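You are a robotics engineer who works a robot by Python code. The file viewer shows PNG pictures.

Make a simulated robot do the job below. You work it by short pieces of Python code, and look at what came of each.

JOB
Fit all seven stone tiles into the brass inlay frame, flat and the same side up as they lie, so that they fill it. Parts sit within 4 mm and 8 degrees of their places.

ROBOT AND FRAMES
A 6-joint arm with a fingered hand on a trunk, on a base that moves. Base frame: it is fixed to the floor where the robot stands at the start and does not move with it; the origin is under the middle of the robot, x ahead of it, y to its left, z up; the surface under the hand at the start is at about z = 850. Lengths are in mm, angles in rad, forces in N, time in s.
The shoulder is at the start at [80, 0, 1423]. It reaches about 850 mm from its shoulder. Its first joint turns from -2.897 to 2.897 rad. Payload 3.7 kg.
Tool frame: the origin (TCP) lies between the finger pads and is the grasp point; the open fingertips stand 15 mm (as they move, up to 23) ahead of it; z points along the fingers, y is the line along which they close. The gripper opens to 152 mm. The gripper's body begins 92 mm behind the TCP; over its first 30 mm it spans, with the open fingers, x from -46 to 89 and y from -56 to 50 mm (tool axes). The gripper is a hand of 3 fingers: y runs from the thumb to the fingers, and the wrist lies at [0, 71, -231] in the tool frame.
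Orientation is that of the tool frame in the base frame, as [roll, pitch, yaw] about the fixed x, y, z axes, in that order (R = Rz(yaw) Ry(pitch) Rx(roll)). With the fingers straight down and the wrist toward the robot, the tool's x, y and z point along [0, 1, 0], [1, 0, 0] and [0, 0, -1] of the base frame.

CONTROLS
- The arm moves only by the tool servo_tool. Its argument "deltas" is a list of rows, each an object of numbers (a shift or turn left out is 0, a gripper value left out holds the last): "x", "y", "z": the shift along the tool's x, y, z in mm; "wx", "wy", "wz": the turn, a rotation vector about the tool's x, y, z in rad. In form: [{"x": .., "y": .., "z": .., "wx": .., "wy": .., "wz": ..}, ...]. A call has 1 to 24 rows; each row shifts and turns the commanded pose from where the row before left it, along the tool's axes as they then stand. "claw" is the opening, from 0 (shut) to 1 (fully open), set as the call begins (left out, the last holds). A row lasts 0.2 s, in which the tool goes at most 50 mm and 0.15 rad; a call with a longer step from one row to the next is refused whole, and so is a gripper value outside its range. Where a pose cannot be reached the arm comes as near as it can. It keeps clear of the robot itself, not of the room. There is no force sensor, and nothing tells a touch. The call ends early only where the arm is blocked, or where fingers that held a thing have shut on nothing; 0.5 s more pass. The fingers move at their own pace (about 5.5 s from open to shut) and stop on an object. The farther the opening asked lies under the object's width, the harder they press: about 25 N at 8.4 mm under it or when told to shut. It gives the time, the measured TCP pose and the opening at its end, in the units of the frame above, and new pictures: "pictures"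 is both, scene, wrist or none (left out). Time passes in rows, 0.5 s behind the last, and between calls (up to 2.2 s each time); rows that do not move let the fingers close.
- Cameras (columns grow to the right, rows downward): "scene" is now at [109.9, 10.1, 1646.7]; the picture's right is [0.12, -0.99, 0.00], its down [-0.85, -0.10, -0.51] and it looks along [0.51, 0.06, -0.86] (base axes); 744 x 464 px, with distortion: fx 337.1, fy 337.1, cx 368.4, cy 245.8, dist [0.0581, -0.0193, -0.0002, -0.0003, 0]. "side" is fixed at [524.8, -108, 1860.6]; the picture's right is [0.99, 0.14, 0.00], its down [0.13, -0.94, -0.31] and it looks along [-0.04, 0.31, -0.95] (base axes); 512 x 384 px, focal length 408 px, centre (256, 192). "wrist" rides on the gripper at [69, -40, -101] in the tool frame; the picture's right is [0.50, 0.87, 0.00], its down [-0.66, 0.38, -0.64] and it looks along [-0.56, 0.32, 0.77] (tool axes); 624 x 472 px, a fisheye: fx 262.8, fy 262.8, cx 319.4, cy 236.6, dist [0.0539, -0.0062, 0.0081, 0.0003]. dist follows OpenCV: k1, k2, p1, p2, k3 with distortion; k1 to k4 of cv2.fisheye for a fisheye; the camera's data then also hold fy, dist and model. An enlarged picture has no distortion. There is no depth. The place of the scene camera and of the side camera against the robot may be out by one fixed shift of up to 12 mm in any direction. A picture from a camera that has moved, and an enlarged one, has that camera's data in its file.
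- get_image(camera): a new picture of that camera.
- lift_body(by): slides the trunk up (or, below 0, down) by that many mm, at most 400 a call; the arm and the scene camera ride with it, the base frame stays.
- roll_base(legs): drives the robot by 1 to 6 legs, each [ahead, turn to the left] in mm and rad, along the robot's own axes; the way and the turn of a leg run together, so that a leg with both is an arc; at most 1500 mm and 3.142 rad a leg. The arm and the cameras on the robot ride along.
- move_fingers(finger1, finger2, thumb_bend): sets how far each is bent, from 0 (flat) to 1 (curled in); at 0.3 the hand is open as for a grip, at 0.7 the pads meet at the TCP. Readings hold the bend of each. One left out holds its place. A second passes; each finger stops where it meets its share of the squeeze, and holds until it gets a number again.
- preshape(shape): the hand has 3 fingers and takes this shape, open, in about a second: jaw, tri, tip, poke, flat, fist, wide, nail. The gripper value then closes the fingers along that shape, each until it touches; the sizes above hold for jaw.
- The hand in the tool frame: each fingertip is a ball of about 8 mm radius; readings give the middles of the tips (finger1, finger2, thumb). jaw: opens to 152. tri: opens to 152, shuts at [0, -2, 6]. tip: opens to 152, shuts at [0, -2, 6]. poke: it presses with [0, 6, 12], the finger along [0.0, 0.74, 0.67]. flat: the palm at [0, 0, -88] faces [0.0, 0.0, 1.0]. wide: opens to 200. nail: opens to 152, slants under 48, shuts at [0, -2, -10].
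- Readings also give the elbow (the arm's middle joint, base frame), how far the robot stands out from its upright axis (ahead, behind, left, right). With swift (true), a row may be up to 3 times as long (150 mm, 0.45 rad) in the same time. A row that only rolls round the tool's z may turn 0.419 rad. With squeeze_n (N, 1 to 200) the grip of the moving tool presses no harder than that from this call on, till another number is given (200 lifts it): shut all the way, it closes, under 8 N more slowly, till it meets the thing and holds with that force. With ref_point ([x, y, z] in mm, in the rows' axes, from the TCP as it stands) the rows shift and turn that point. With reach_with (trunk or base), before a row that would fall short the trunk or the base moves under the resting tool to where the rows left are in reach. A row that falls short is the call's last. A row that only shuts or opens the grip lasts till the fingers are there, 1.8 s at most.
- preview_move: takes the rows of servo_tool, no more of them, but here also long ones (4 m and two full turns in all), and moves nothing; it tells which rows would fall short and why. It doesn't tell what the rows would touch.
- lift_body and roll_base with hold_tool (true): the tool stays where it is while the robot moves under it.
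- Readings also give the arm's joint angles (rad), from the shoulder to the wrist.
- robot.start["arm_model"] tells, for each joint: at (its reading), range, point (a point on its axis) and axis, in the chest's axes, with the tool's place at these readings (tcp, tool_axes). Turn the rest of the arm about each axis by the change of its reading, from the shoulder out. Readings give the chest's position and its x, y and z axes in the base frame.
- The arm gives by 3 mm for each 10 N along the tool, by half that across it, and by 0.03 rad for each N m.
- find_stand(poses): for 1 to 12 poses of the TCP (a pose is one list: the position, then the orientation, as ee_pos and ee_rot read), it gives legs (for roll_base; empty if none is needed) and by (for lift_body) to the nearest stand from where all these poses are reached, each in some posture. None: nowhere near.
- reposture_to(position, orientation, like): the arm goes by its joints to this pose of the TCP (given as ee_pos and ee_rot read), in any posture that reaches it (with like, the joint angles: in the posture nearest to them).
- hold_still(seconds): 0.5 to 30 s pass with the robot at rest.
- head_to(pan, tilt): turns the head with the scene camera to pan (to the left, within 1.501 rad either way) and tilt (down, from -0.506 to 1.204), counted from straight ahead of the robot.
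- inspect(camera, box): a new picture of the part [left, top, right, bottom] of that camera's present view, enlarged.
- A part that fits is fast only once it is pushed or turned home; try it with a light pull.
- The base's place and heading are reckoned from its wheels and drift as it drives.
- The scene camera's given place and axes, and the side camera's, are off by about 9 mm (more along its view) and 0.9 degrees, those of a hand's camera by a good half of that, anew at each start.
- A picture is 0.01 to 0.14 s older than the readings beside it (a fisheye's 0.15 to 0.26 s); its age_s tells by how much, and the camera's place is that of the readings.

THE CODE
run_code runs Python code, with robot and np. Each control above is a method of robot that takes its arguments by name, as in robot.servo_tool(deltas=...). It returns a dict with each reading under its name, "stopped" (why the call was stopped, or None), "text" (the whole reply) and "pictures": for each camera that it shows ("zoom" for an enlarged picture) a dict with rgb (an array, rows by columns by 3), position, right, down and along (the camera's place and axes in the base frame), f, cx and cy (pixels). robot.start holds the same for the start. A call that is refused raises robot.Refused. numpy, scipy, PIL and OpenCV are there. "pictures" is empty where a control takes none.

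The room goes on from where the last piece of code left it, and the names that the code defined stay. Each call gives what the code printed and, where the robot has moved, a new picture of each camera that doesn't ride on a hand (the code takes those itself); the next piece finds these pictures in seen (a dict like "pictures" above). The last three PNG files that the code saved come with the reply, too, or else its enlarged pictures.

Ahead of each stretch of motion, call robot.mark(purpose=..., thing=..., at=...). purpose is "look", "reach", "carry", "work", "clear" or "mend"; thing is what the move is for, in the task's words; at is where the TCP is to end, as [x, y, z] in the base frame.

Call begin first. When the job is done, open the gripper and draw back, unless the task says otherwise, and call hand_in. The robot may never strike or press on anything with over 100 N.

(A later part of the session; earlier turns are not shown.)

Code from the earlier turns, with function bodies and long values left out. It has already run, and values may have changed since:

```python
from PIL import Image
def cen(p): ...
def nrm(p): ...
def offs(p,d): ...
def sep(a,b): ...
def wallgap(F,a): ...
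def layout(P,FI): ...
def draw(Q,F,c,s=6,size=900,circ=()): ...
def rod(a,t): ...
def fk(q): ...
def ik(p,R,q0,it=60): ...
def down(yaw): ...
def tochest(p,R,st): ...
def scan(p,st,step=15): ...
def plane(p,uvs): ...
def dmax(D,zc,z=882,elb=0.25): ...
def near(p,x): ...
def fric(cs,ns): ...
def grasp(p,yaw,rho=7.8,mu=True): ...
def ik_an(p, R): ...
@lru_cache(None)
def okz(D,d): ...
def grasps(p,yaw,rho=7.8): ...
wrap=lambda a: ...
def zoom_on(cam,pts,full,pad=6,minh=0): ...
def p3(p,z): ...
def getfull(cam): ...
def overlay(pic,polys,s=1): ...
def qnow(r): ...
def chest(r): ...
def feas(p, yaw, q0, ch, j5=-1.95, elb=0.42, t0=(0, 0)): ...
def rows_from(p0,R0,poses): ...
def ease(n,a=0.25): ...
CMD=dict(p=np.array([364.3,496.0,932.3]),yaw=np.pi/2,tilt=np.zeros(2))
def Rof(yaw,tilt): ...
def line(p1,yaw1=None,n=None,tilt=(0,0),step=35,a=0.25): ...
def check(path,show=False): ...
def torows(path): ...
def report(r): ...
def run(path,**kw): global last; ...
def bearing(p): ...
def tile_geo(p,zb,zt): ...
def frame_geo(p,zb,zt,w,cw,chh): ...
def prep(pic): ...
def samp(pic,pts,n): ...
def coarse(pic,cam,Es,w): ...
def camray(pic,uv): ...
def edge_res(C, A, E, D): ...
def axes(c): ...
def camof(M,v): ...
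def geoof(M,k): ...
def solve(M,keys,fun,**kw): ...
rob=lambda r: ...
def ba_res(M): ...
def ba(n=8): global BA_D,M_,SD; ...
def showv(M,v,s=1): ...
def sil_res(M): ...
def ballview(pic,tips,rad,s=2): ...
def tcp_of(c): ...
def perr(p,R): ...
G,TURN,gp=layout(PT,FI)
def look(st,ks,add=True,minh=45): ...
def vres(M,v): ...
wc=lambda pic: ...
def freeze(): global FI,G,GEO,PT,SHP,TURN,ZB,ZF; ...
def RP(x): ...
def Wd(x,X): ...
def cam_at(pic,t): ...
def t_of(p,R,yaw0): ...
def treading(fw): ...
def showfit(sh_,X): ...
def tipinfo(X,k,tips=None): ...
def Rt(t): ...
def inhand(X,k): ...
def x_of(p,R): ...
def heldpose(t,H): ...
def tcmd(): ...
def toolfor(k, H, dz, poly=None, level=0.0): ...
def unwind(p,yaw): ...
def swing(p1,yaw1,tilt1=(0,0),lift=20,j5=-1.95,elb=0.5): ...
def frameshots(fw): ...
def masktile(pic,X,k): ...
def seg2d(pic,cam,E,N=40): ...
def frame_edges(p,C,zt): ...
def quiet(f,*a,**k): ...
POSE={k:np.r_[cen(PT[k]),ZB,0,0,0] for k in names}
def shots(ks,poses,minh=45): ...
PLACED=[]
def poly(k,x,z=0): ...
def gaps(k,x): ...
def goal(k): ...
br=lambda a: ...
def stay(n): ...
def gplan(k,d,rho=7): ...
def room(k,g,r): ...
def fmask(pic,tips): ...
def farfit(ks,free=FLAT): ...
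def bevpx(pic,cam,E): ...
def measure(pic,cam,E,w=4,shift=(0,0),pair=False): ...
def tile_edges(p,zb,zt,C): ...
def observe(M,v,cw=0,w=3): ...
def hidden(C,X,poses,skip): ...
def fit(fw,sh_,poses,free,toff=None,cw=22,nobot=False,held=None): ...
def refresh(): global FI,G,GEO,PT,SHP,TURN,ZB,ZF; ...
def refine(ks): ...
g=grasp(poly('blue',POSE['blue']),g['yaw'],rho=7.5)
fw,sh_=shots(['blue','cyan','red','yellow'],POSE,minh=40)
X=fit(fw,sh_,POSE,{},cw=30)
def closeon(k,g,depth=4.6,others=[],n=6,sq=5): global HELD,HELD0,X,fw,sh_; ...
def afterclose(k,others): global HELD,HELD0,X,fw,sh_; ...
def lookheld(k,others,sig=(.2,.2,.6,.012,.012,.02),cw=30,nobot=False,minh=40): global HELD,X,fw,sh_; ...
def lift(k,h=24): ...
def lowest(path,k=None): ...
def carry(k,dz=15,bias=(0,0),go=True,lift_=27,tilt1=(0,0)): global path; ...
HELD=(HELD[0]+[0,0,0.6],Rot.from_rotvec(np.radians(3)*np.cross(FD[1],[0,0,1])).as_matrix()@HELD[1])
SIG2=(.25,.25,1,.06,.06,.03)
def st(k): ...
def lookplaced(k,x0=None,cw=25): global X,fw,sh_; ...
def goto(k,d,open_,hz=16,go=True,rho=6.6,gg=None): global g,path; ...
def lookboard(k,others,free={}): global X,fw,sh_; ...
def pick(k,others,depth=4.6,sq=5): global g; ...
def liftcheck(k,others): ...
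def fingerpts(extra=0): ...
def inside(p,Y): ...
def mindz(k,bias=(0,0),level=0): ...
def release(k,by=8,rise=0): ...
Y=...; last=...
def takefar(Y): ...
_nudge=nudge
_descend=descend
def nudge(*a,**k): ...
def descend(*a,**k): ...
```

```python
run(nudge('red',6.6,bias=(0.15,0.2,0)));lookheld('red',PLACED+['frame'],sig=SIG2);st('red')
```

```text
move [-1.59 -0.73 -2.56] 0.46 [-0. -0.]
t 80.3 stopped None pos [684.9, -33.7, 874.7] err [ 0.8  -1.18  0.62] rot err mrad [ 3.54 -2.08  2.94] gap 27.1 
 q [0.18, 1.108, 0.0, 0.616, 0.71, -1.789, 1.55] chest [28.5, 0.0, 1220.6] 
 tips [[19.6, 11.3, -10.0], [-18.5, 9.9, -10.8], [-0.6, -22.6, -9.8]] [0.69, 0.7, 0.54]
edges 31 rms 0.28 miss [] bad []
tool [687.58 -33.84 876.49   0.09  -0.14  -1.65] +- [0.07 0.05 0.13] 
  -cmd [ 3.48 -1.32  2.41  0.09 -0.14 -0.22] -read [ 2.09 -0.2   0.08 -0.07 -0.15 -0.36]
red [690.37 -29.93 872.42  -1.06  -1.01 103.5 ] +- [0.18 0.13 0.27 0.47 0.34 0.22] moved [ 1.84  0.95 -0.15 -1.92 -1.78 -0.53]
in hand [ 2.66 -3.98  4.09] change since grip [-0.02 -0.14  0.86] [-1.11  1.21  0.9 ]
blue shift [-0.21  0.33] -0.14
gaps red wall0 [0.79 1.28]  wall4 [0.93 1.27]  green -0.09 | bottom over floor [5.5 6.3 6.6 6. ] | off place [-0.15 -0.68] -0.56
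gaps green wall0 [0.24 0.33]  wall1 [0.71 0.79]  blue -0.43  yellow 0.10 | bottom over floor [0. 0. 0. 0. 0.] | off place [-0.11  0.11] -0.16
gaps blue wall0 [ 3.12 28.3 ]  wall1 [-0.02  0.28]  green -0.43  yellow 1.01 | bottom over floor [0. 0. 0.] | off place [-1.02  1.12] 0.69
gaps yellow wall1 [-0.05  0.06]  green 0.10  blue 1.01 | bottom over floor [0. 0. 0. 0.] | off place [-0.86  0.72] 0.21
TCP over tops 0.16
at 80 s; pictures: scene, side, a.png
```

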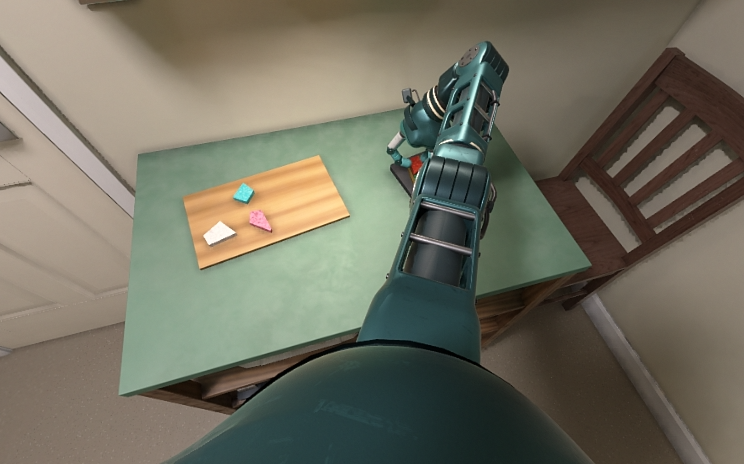

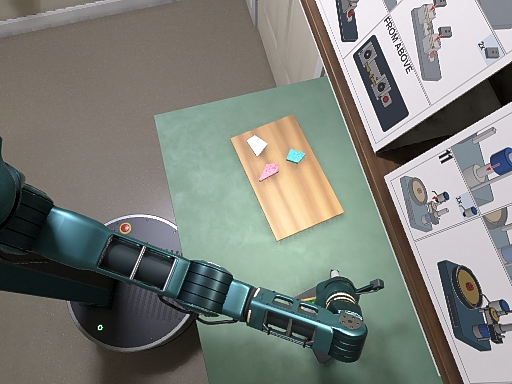

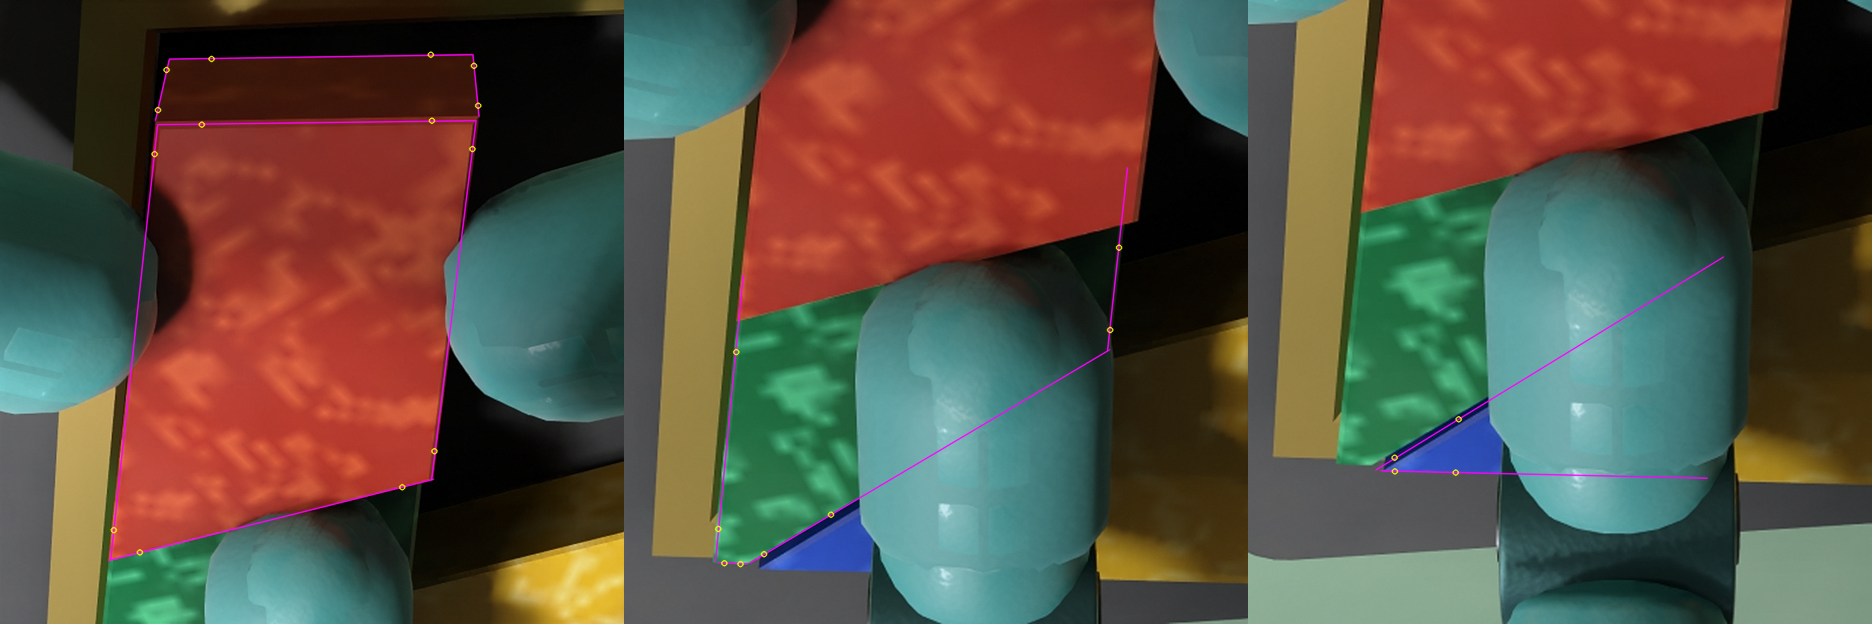

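```python
POSE['blue']=np.r_[cen(G['blue'])+[-0.6,0.5],ZF,0,0,TURN['blue']+0.008]
def release(k,by=8,shift=(0,0,0)):
    robot.mark(purpose='clear',thing=k+' stone tile',at=[float(v) for v in CMD['p']+[0,0,10]])
    run([(CMD['p']+shift,CMD['yaw'],CMD['tilt'])],claw=(last['finger_gap']+by)/152);lookplaced(k)
release('red',by=8,shift=(0.1,0.3,0))
```

```text
t 81.3 stopped None pos [685.0, -33.8, 874.6] err [ 0.8  -1.58  0.52] rot err mrad [ 3.55 -2.08  3.94] gap 33.5 
 q [0.18, 1.108, 0.0, 0.616, 0.71, -1.789, 1.548] chest [28.5, 0.0, 1220.6] 
 tips [[22.2, 13.3, -9.4], [-21.4, 12.1, -11.6], [-0.1, -26.1, -10.2]] [0.66, 0.68, 0.52]
edges 33 rms 0.43 miss [] bad []
tool [686.76 -33.91 875.41   0.04  -0.17  -1.21] +- [0.06 0.05 0.13] 
  -cmd [ 2.56 -1.7   1.33  0.04 -0.17  0.22] -read [ 1.1  -0.24 -0.86 -0.12 -0.16  0.06]
red [689.79 -29.43 866.24  -0.29   0.13 104.39] +- [0.28 0.19 0.4  0.59 0.44 0.25] moved [-0.58  0.5  -0.08 -0.29  0.13  0.88]
free:gaps red wall0 [0.32 0.54]  wall4 [1.27 1.29]  green -0.30 | bottom over floor [-0.   0.  -0.1 -0.2] | off place [-0.73 -0.19] 0.32
gaps green wall0 [0.44 0.47]  wall1 [0.4  0.47]  blue -0.32  yellow -0.09  red 0.10 | bottom over floor [0. 0. 0. 0. 0.] | off place [-0.3 -0.1] 0.04
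gaps blue wall0 [ 3.38 28.86]  wall1 [0.33 0.36]  green -0.32  yellow 0.74 | bottom over floor [0. 0. 0.] | off place [-0.7   0.85] 0.15
gaps yellow wall1 [0.05 0.14]  green -0.09  blue 0.74 | bottom over floor [0. 0. 0. 0.] | off place [-0.73  0.63] -0.06
gaps red wall0 [0.29 0.51]  wall4 [1.17 1.2 ]  green 0.10 | bottom over floor [0. 0. 0. 0.] | off place [-0.66 -0.13] 0.33
at 81 s; pictures: scene, side, a.png
```

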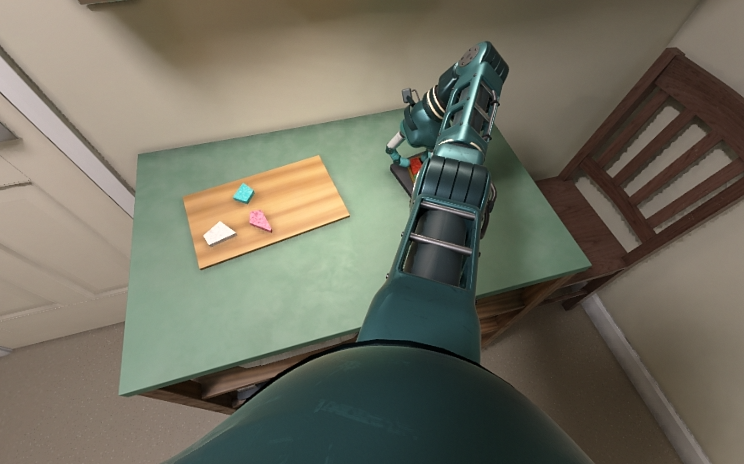

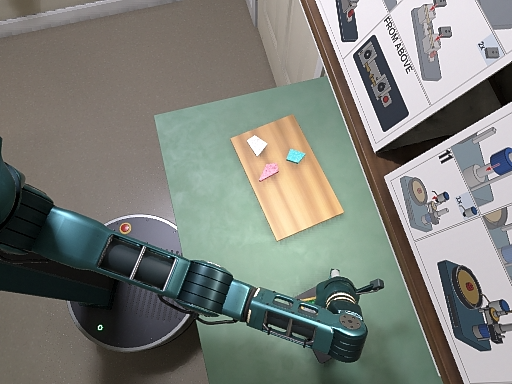

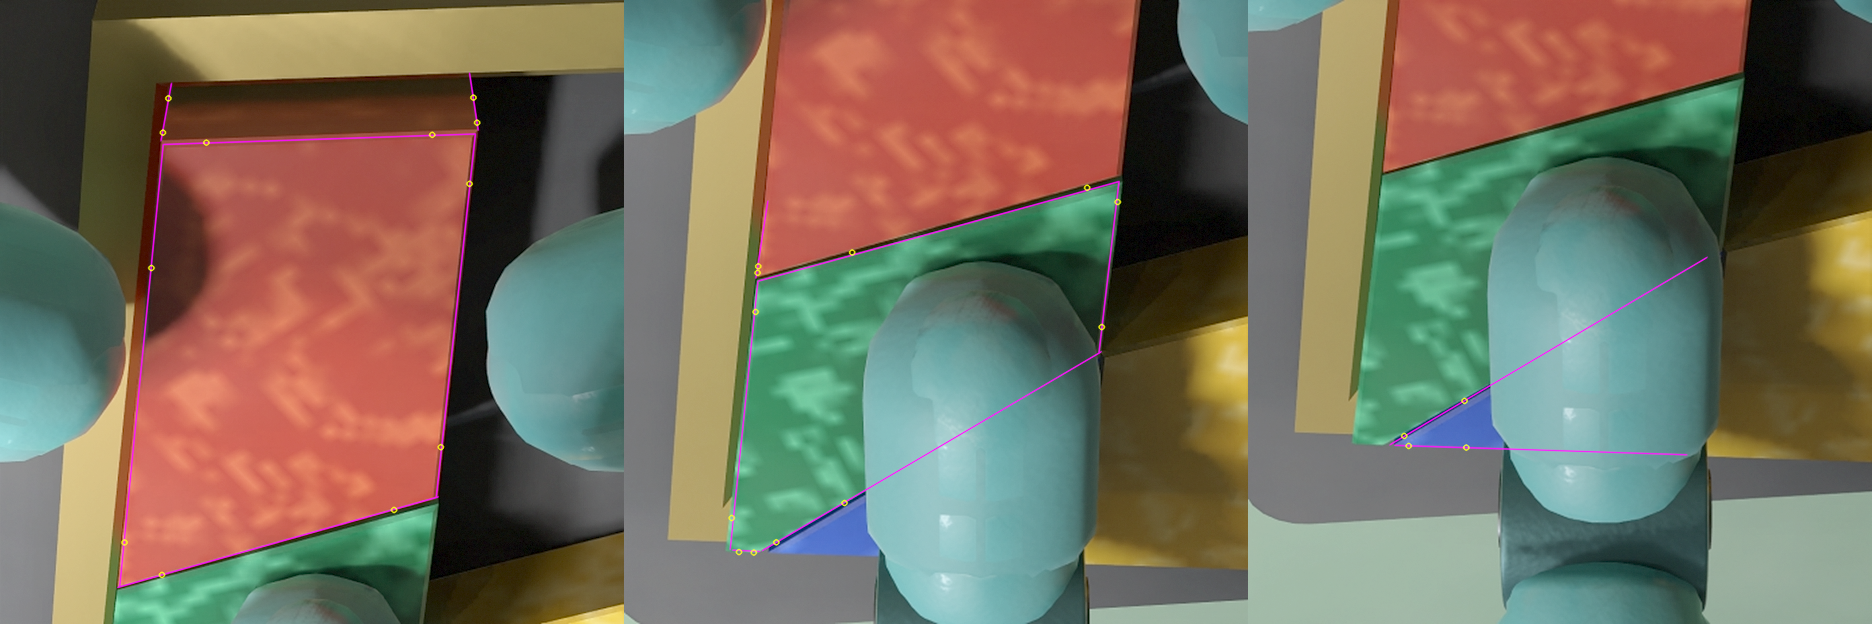

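```python
ERRB=np.array([-0.3,-1.6,0.6])
if goto('white',37,46):
    lookboard('white',['cyan','pink'])
    Y,im=farfit(PLACED,np.array([.6,.6,.3,.001,.001,.02]));Image.fromarray(im[:,:2000]).resize((1600,554)).save('b.png')
```

```text
{'c': array([461.98, 348.93]), 'r': np.float64(26.516224868902537), 'edges': [2, 1, 3], 'corner': array([23.03, 18.2 , 14.02]), 'off': array([  9.43,  17.49, -19.65]), 'mu': 0.0791015625}
room at r=31: [(np.float64(33.3), 'pink'), (np.float64(72.3), 'pink'), (np.float64(87.1), 'pink')] own [np.float64(11.2), np.float64(11.1), np.float64(11.0)]
rows 14
min [  -0.68    0.62    0.64    0.46   -1.91    1.57    0.    964.06 1107.67  877.08    0.  ] 
max [   0.18    1.11    1.69    0.75   -1.74    2.61    0.04 1098.73 1130.85  900.01    0.36]
lowest [876. 883. 886. 893. 897. 899. 899. 899. 899. 899. 899. 899. 897. 893. 886. 883.]
every row is in reach
t 84.9 stopped None pos [461.9, 351.7, 883.3] err [-0.38  1.17 -0.59] rot err mrad [-4.84 -1.31 -3.35] gap 47.3 
 q [-0.686, 0.623, 0.0, 1.686, 0.452, -1.738, 2.613] chest [28.6, 0.1, 1220.6] 
 tips [[26.6, 15.6, -10.4], [-27.4, 16.8, -10.4], [0.0, -32.3, -9.8]] [0.62, 0.62, 0.49]
edges 19 rms 0.47 miss [] bad []
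tool [461.95 350.39 885.2   -0.22  -0.01  -8.34] +- [0.09 0.08 0.09] 
  -cmd [-0.33 -0.14  1.3  -0.22 -0.01 -0.05] -read [-1.45 -0.89  0.88 -0.01 -0.01  0.12]
TCP under top -16.7 centre off [-0.03  1.46]
gaps green wall0 [0.25 0.39]  wall1 [0.19 0.28]  blue -0.50  yellow 0.01  red 0.27 | bottom over floor [-0.2 -0.2 -0.1 -0.1 -0.1] | off place [-0.59 -0.12] -0.24
gaps blue wall1 [0.42 0.55]  green -0.07  yellow 0.38 | bottom over floor [0.2 0.2 0.2] | off place [-0.41  0.53] -0.16
gaps yellow wall1 [0.21 0.24]  green -0.27  blue 0.65 | bottom over floor [-0.1 -0.1 -0.1 -0.1] | off place [-0.67  0.82] 0.1
gaps red wall0 [0.11 0.33]  wall4 [0.98 1.01]  green 0.33 | bottom over floor [-0. -0. -0. -0.] | off place [-0.57  0.1 ] 0.33
at 85 s; pictures: scene, side, a.png, b.png
```

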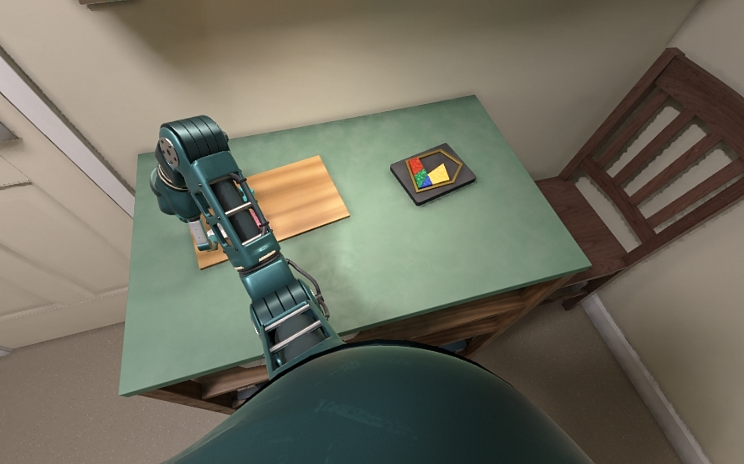

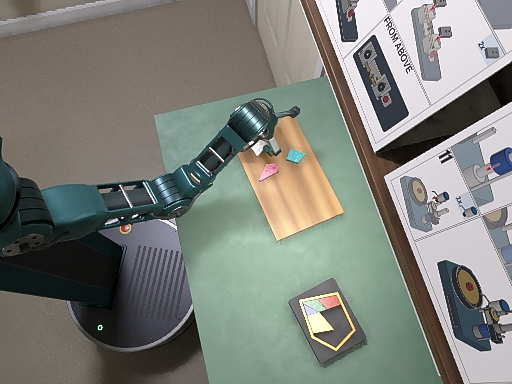

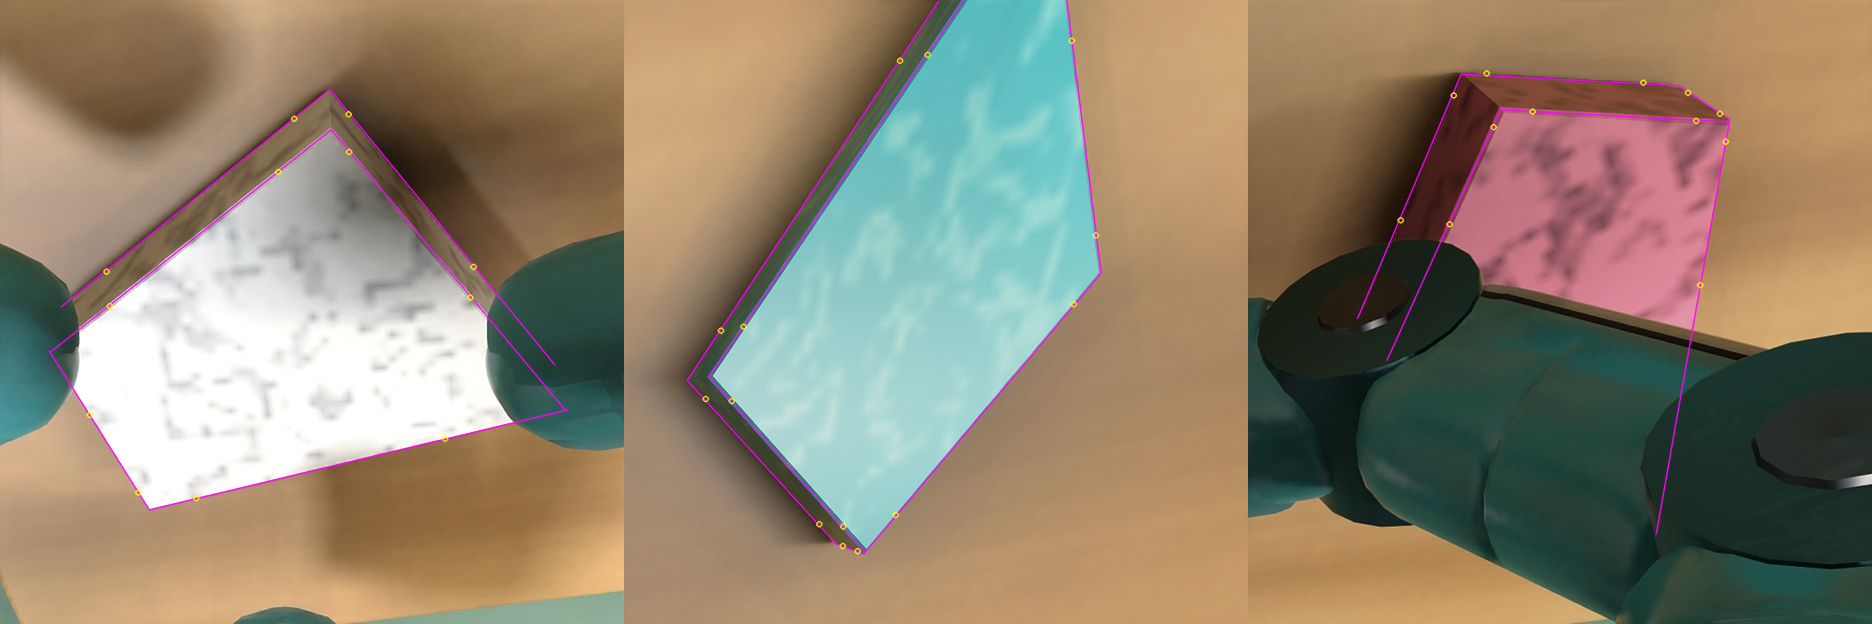

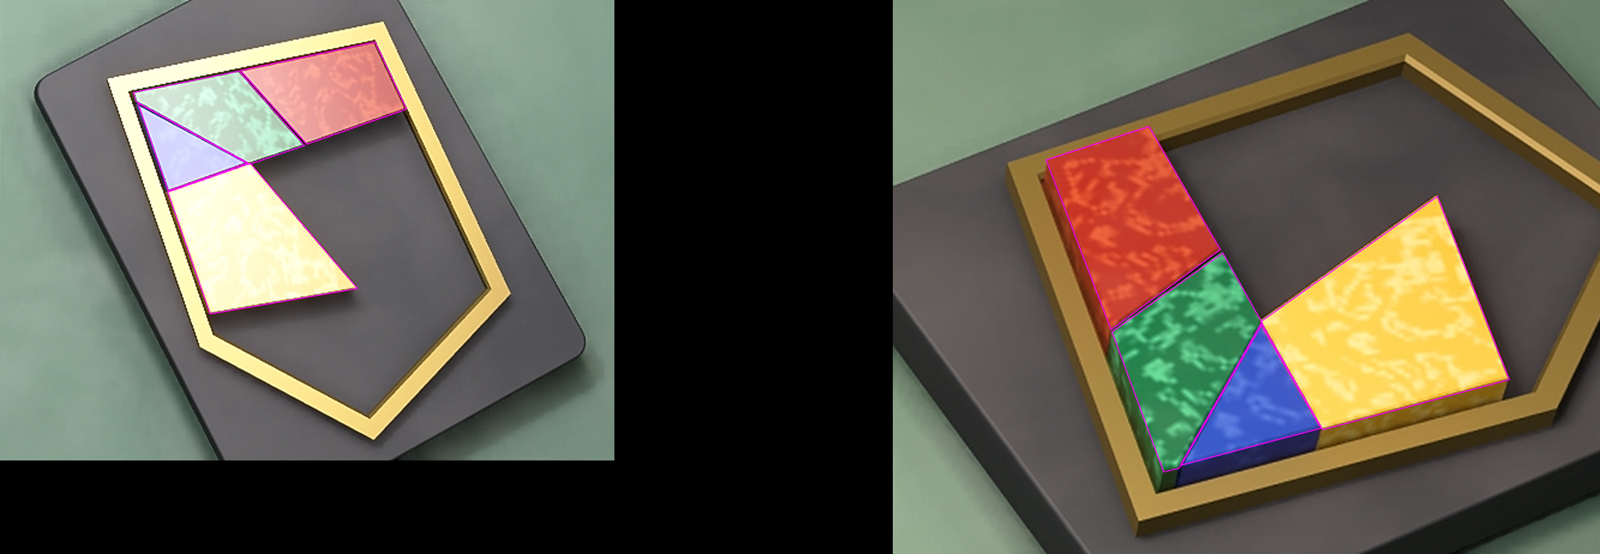

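```python
takefar(Y)
def pick(k,others,depth=4.6,sq=5):
    global g
    g=grasp(poly(k,POSE[k]),g['yaw'],rho=6.6,mu=False) if 'fixed' not in g else g
    run(descend(k,g,depth,n=4));lookboard(k,others)
    e=np.r_[g['c'],ZB+10-depth]-X['t'][:3]
    if np.abs(e).max()>2.5: print('NOT closing',e);return False
    e=e*[0.8,0.8,0.5];path=line(CMD['p']+(e if np.abs(e).max()>0.4 else 0),n=1);path+=path[-1:]*4
    run(path,claw=0,squeeze_n=sq);afterclose(k,others);return True
pick('white',['cyan','pink'],depth=4.8)
```

```text
move [  0.03  -1.46 -21.5    0.22   0.01   0.05]
t 86.2 stopped None pos [464.3, 349.8, 861.7] err [ 1.99  0.73 -0.69] rot err mrad [ 0.94  1.22 -1.25] gap 47.3 
 q [-0.677, 0.585, 0.0, 1.665, 0.461, -1.681, 2.58] chest [28.5, 0.2, 1220.6] 
 tips [[26.6, 15.6, -10.4], [-27.4, 16.8, -10.4], [0.0, -32.3, -9.8]] [0.62, 0.62, 0.49]
edges 13 rms 0.41 miss [] bad []
tool [462.76 347.94 863.39   0.29   0.17  -8.29] +- [0.09 0.07 0.1 ] 
  -cmd [ 0.45 -1.13  1.    0.06  0.16 -0.05] -read [-1.38  0.37  0.44  0.    0.1   0.02]
TCP under top 5.1 centre off [ 0.78 -0.99]
t 87.4 stopped None pos [463.6, 349.7, 862.8] err [ 1.92 -0.17  0.26] rot err mrad [-3.84 -1.46 -0.25] gap 35.3 
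 q [-0.682, 0.59, 0.0, 1.662, 0.45, -1.688, 2.581] chest [28.4, 0.0, 1220.6] 
 tips [[22.1, 12.2, -10.3], [-23.0, 13.6, -9.7], [0.0, -25.8, -9.9]] [0.67, 0.66, 0.52]
edges 13 rms 0.24 miss [] bad []
tool [462.36 349.13 864.2   -0.23   0.05  -8.16] +- [0.26 0.33 0.23] 
  -cmd [ 0.68 -0.74  1.66 -0.23  0.05  0.07] -read [-0.02  0.18 -0.45  0.01  0.02  0.06]
white [459.   349.74 858.49   0.03  -0.    -0.48] +- [0.3  0.32 0.12 0.2  0.23 0.29] moved [-0.95  0.62 -0.01  0.03 -0.   -0.48]
  tip: edge 2 rho 6.80 corner 21.7 h 16.07  to top edge 9.12
  tip: edge 1 rho 6.14 corner 19.8 h 15.48  to top edge 8.23
  tip: edge 3 rho 6.15 corner 15.4 h 15.49  to top edge 8.25
TCP under top 4.291136929359936
in hand [-3.41 -0.16  5.71]
at 87 s; pictures: scene, side, a.png
```

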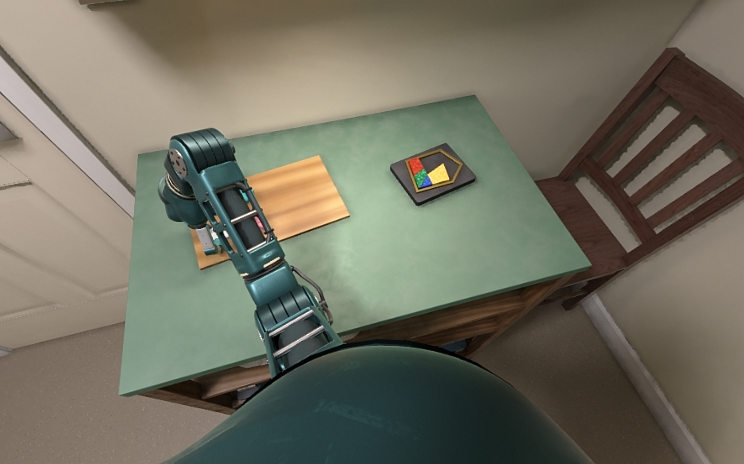

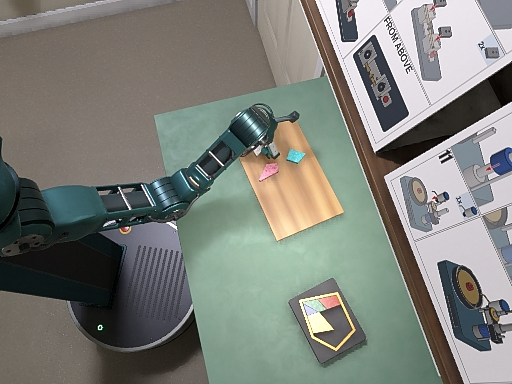

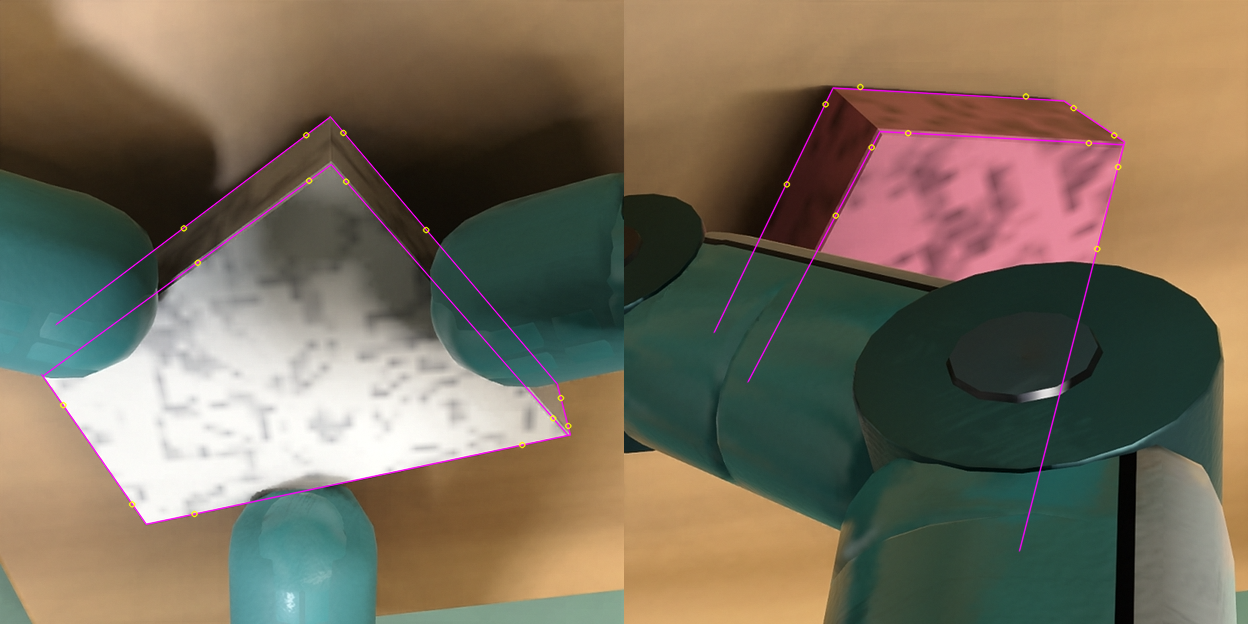

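```python
ERRF=np.array([0.8,-1.8,1.2])
if liftcheck('white',['cyan','pink']) and carry('white',dz=17,bias=(2.0,-0.5),lift_=32):
    lookheld('white',['frame'],sig=SIG2);st('white');mindz('white')
    Image.fromarray(fw['rgb']).save('b.png')
```

```text
t 88.5 stopped None pos [462.9, 348.4, 886.3] err [ 1.22 -1.47 -0.24] rot err mrad [-2.85 -1.61 -0.25] gap 35.0 
 q [-0.682, 0.627, 0.0, 1.693, 0.456, -1.749, 2.613] chest [28.6, 0.2, 1220.6] 
 tips [[22.1, 12.2, -10.3], [-22.4, 12.3, -10.4], [0.0, -25.8, -9.9]] [0.67, 0.66, 0.52]
edges 20 rms 0.39 miss [] bad []
tool [462.28 349.03 884.36  -0.12  -0.03  -8.28] +- [0.11 0.17 0.32] 
  -cmd [ 0.6  -0.84 -2.18 -0.12 -0.03 -0.04] -read [-1.61 -0.57 -2.78  0.05 -0.07  0.06]
white [458.97 349.71 878.52   0.1   -0.26  -0.67] +- [0.19 0.18 0.37 0.3  0.33 0.2 ] moved [-1.87  0.68 -2.91  0.02 -0.25 -0.01]
in hand [-3.38 -0.21  5.84] change since grip [ 0.03 -0.05  0.13] [-0.01  0.18  0.07]
rows 35
min [  -0.67    0.65    0.5    -0.64   -1.95   -2.89    0.    969.34 1118.59  887.97    0.  ] 
max [   0.07    1.25    1.66    0.68   -1.39    2.58    0.04 1144.77 1156.12  919.46   28.24]
lowest [881. 887. 895. 900. 904. 907. 908. 907. 906. 904. 902. 901. 900. 899. 900. 899. 900. 901. 904. 905. 905. 906. 907. 908. 909. 910. 909. 908. 906. 904. 900.
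 896. 889. 883. 881.]
depth max 743.0 xy [(467, 349), (551, 331), (638, 289), (694, 247), (719, 201), (715, 143), (704, 75), (702, 12), (702, -46)]
every row is in reach
t 96.8 stopped None pos [704.2, -60.4, 887.4] err [ 2.29 -0.04 -0.57] rot err mrad [-0.55 -1.5  -0.33] gap 35.1 
 q [0.07, 0.867, 0.0, 1.192, -0.183, -1.382, -2.887] chest [28.6, -0.1, 1220.6] 
 tips [[20.6, 11.8, -9.8], [-22.2, 12.8, -9.6], [0.0, -25.8, -9.9]] [0.67, 0.66, 0.52]
edges 17 rms 0.23 miss [('frame', 'otop', 2), ('frame', 'otop', 2), ('frame', 'otop', 3), ('frame', 'otop', 3)] bad []
tool [704.11 -61.71 888.1    0.12  -0.16 249.85] +- [0.09 0.07 0.09] 
  -cmd [ 2.2  -1.35  0.14  0.12 -0.16 -0.06] -read [-0.57  0.37 -0.78 -0.05  0.02  0.13]
white [ 705.72  -58.41  882.      0.85   -1.6  -102.79] +- [0.1  0.19 0.21 0.33 0.29 0.19] moved [-0.65  1.75 -1.06  0.95 -1.25 -0.09]
in hand [-3.64 -0.36  6.11] change since grip [-0.23 -0.2   0.4 ] [ 0.83 -1.2   0.3 ]
gaps white wall4 [-2.61 -2.52]  green 2.12  blue 3.54  yellow 2.73  red 2.29 | bottom over floor [16.5 16.5 14.7 15.3] | off place [3.65 0.14] -0.29
gaps green wall0 [0.25 0.39]  wall1 [0.19 0.28]  blue -0.19  yellow -0.16  red 0.50 | bottom over floor [0. 0. 0. 0. 0.] | off place [-0.59 -0.12] -0.24
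gaps blue wall1 [0.42 0.55]  green -0.19  yellow 0.29 | bottom over floor [0. 0. 0.] | off place [-0.41  0.53] -0.16
gaps yellow wall1 [0.21 0.24]  green -0.16  blue 0.29 | bottom over floor [0. 0. 0. 0.] | off place [-0.67  0.82] 0.1
gaps red wall0 [0.11 0.33]  wall4 [0.98 1.01]  green 0.50 | bottom over floor [0. 0. 0. 0.] | off place [-0.57  0.1 ] 0.33
TCP over tops 11.78
least height of the tile, by finger [ 3.47  3.47 -7.11]
at 97 s; pictures: scene, side, a.png, b.png
```

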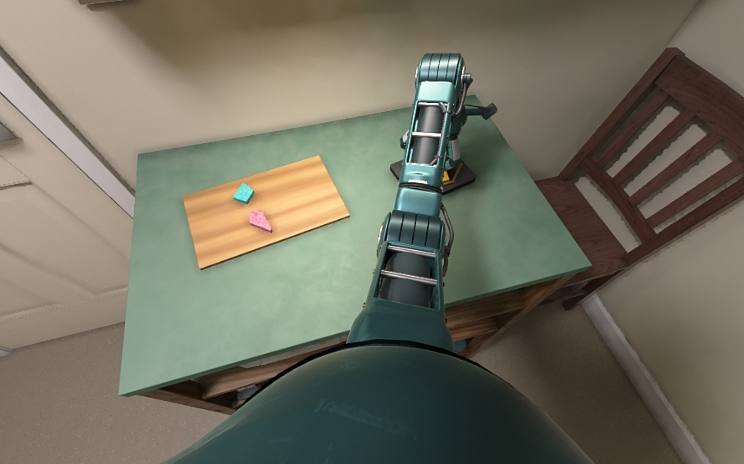

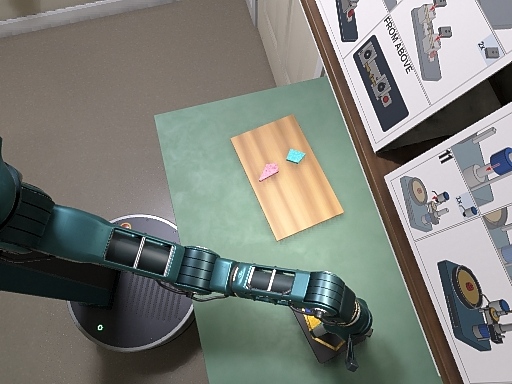

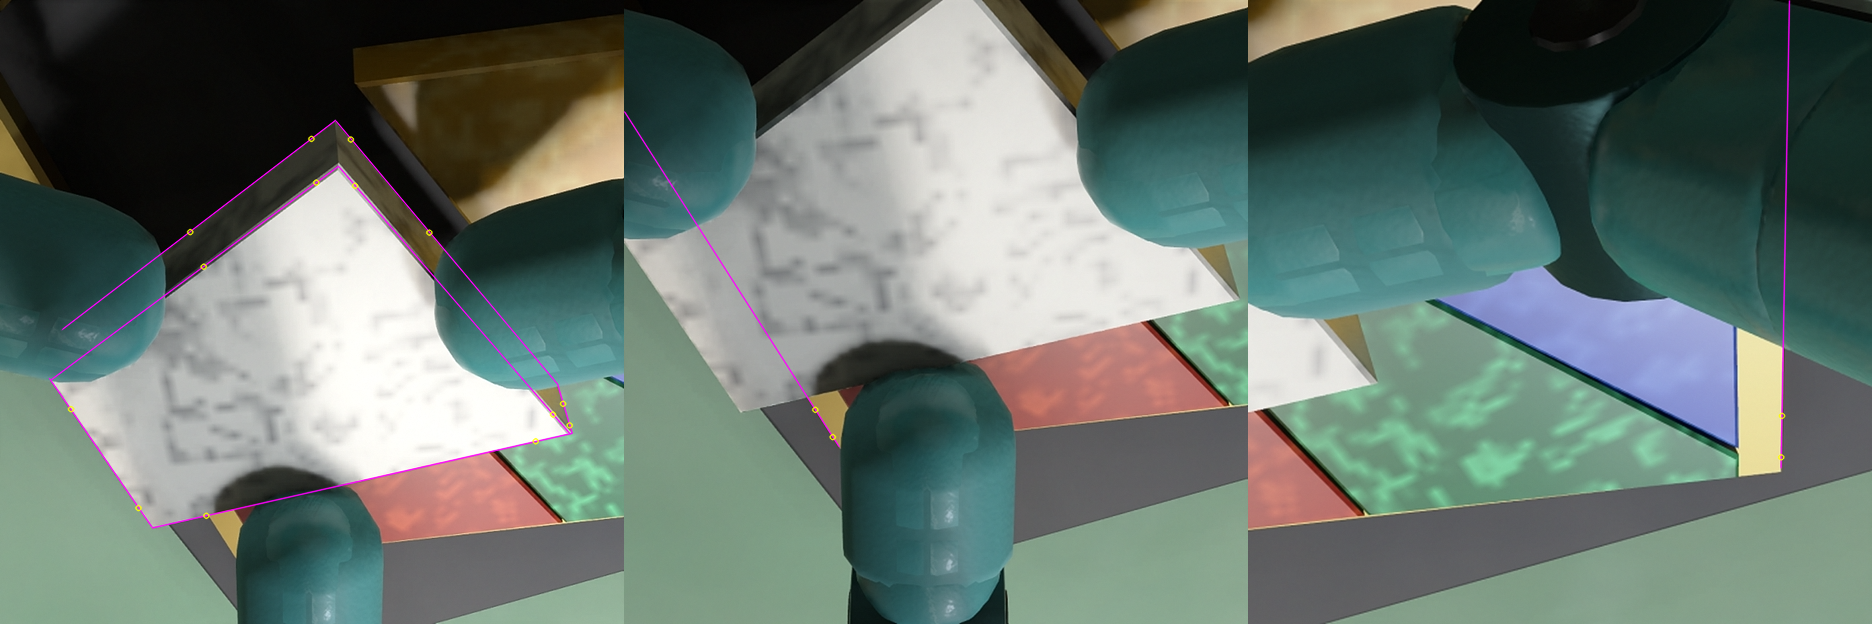

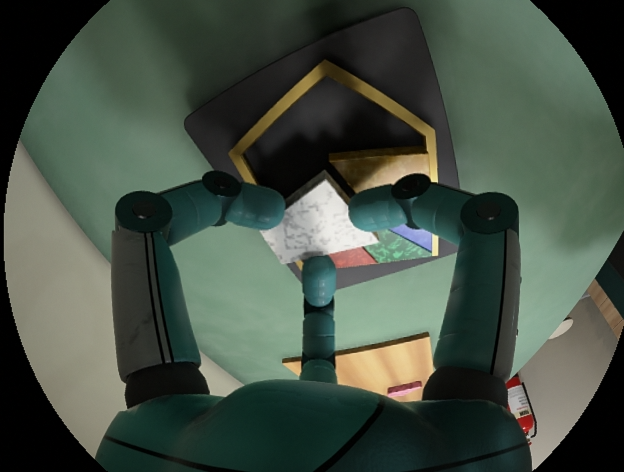

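```python
TOFF=np.array([1.2,-0.8,0,0,0,0])
P0={j:POSE[j].copy() for j in PLACED}
lookheld('white',PLACED+['frame'],sig=SIG2,cw=40);st('white')
Image.fromarray(br(showfit(sh_[1:],X))).resize((1404,1404)).save('a.png')
```

```text
edges 31 rms 0.3 miss [('frame', 'otop', 2), ('frame', 'otop', 2), ('frame', 'otop', 3), ('frame', 'otop', 3)] bad []
tool [704.13 -61.71 888.05   0.08  -0.17 249.85] +- [0.08 0.07 0.09] 
  -cmd [ 2.22 -1.35  0.08  0.08 -0.17 -0.06] -read [-0.56  0.37 -0.84 -0.09  0.01  0.14]
white [ 705.71  -58.44  882.03    0.84   -1.6  -102.78] +- [0.1  0.19 0.21 0.33 0.29 0.18] moved [-1.8   1.14 -0.76 -0.06  0.02  0.15]
in hand [-3.6  -0.34  6.03] change since grip [-0.2  -0.18  0.31] [ 0.81 -1.22  0.29]
green shift [-0.48  0.47] -0.06
blue shift [-0.16 -0.12] 0.32
yellow shift [-0.34  0.37] 0.03
red shift [-1.03  0.09] -0.14
gaps white wall4 [-2.58 -2.49]  green 2.75  blue 3.62  yellow 2.63  red 2.88 | bottom over floor [16.5 16.5 14.8 15.3] | off place [3.64 0.12] -0.28
gaps green wall0 [-0.39 -0.21]  wall1 [-0.01  0.08]  blue 0.14  yellow -0.01  red -0.10 | bottom over floor [0. 0. 0. 0. 0.] | off place [-1.07  0.36] -0.3
gaps blue wall1 [0.24 0.27]  green 0.14  yellow -0.27 | bottom over floor [0. 0. 0.] | off place [-0.57  0.41] 0.16
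gaps yellow wall1 [0.06 0.11]  green -0.01  blue -0.27 | bottom over floor [0. 0. 0. 0.] | off place [-1.01  1.19] 0.13
gaps red wall0 [-0.28 -0.18]  wall4 [1.82 1.85]  green -0.10 | bottom over floor [0. 0. 0. 0.] | off place [-1.6   0.19] 0.18
TCP over tops 11.72
at 97 s; pictures: a.png
```

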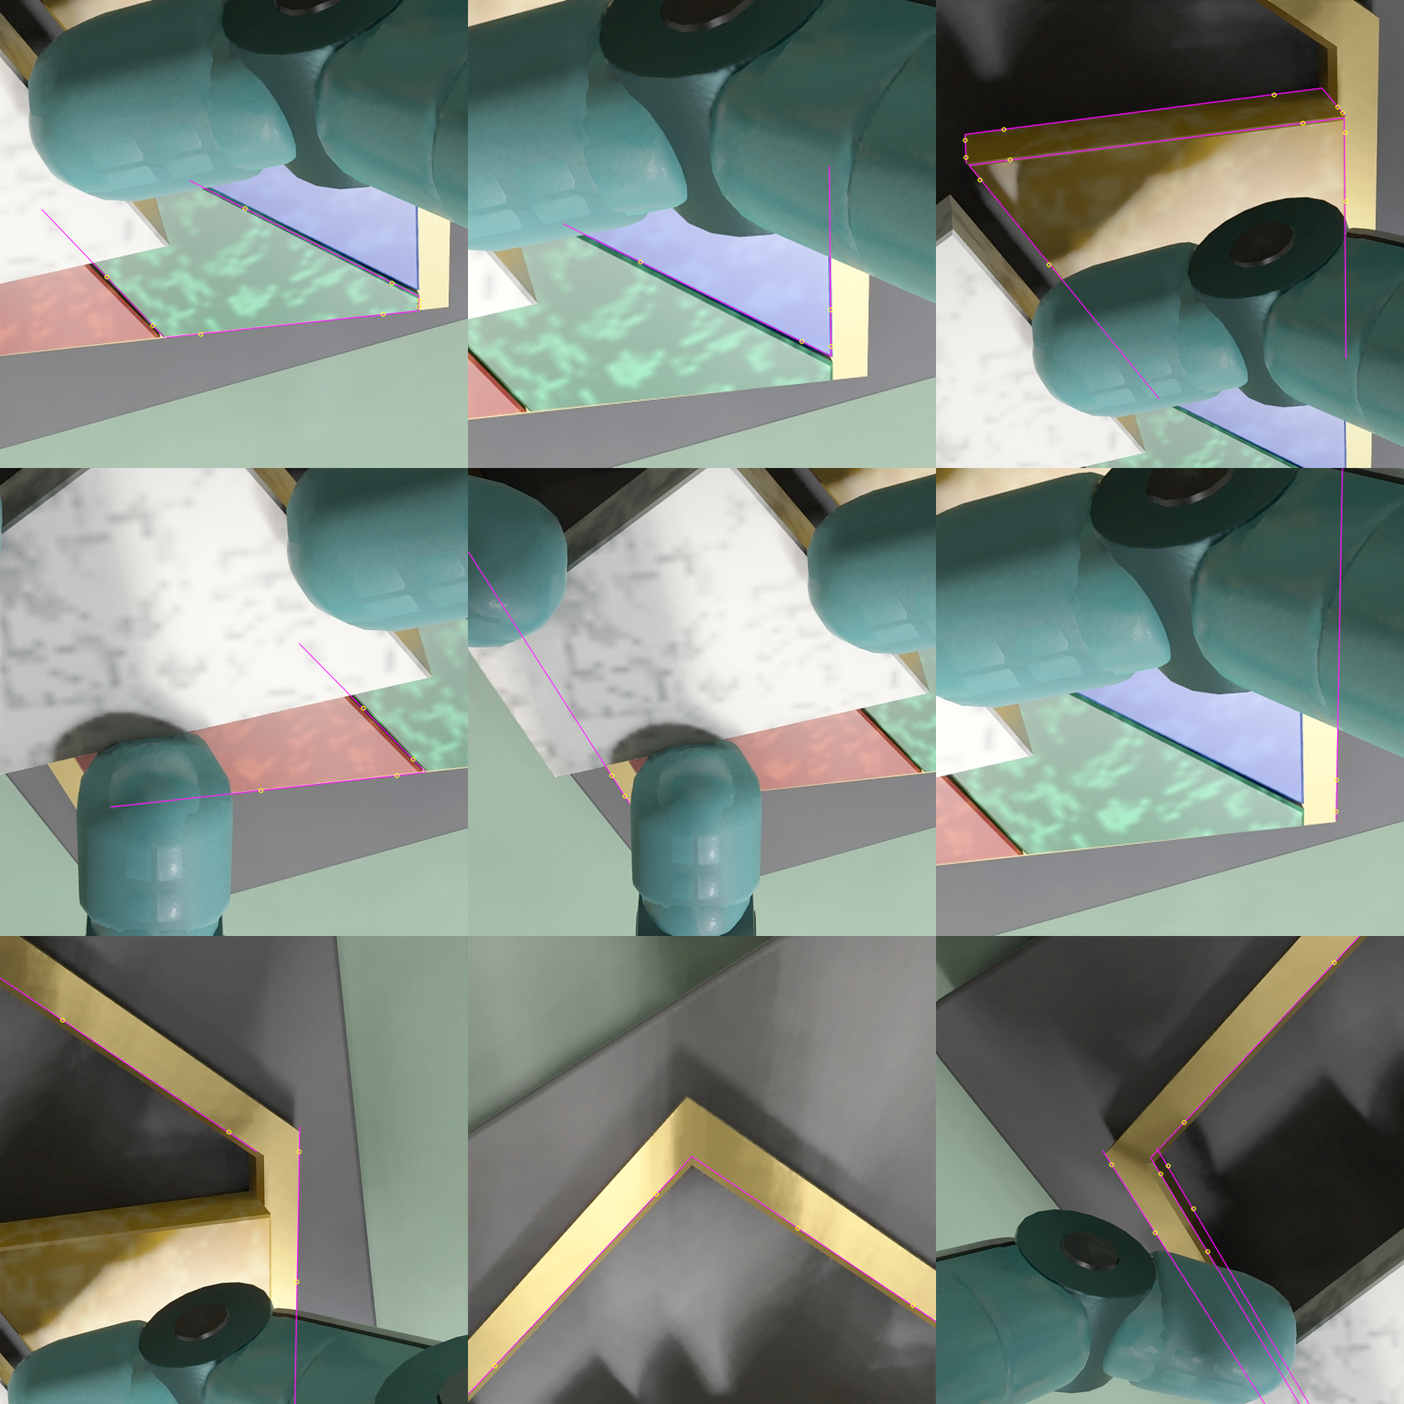

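```python
_fe=frame_edges;ONLY=[False]
def frame_edges(p,C,zt):
    o=_fe(p,C,zt);o=[(a,i,min(s,0.15) if a=='otop' else s) for a,i,s in o]
    return [e for e in o if e[0]=='otop'] if ONLY[0] else o
_fit=fit
def fit(fw,sh_,poses,free,toff=None,cw=22,nobot=False,held=None):
    fr=[s for s in sh_ if s['k']=='frame']
    if len(fr)<3: return _fit(fw,sh_,poses,free,toff,cw,nobot,held)
    t0=treading(fw)+(TOFF if toff is None else toff)
    ONLY[0]=True
    try: X0=quiet(_fit,fw,fr,poses,{},toff,cw)
    finally: ONLY[0]=False
    ps=dict(poses)
    if held: ps[held[0]]=heldpose(X0['t'],HELD)
    return _fit(fw,sh_,ps,free,X0['t']-treading(fw),CW2[0],nobot,held)
CW2=[8]
POSE.update({j:P0[j].copy() for j in P0})
lookheld('white',PLACED+['frame'],sig=SIG2,cw=40);st('white')
Image.fromarray(br(showfit(sh_[-3:],X))).save('b.png')
```

```text
edges 35 rms 0.85 miss [] bad [('frame', 'otop', 3, [-0.44, -0.43]), ('frame', 'otop', 3, [-0.44, -0.42])]
tool [704.18 -61.85 888.08   0.09  -0.2  249.86] +- [0.08 0.07 0.09] 
  -cmd [ 2.27 -1.49  0.12  0.09 -0.2  -0.05] -read [-0.51  0.23 -0.8  -0.08 -0.02  0.14]
white [ 705.76  -58.58  882.07    0.85   -1.63 -102.78] +- [0.1  0.19 0.21 0.33 0.28 0.18] moved [-0.2   0.53 -0.09 -0.08  0.06  0.02]
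in hand [-3.6  -0.34  6.03] change since grip [-0.2  -0.18  0.31] [ 0.81 -1.23  0.29]
green shift [-0.43  0.35] -0.03
blue shift [-0.12 -0.25] 0.3
yellow shift [-0.28  0.23] 0.04
red shift [-0.99 -0.01] -0.1
gaps white wall4 [-2.56 -2.47]  green 2.78  blue 3.63  yellow 2.62  red 2.91 | bottom over floor [16.6 16.5 14.8 15.3] | off place [ 3.7  -0.02] -0.28
gaps green wall0 [-0.24 -0.08]  wall1 [-0.03  0.06]  blue 0.16  yellow -0.00  red -0.10 | bottom over floor [0. 0. 0. 0. 0.] | off place [-1.02  0.23] -0.27
gaps blue wall1 [0.22 0.25]  green 0.16  yellow -0.25 | bottom over floor [0. 0. 0.] | off place [-0.53  0.28] 0.15
gaps yellow wall1 [0.05 0.1 ]  green -0.00  blue -0.25 | bottom over floor [0. 0. 0. 0.] | off place [-0.95  1.06] 0.14
gaps red wall0 [-0.19 -0.05]  wall4 [1.84 1.86]  green -0.10 | bottom over floor [0. 0. 0. 0.] | off place [-1.56  0.09] 0.22
TCP over tops 11.76
at 97 s; pictures: a.png, b.png
```

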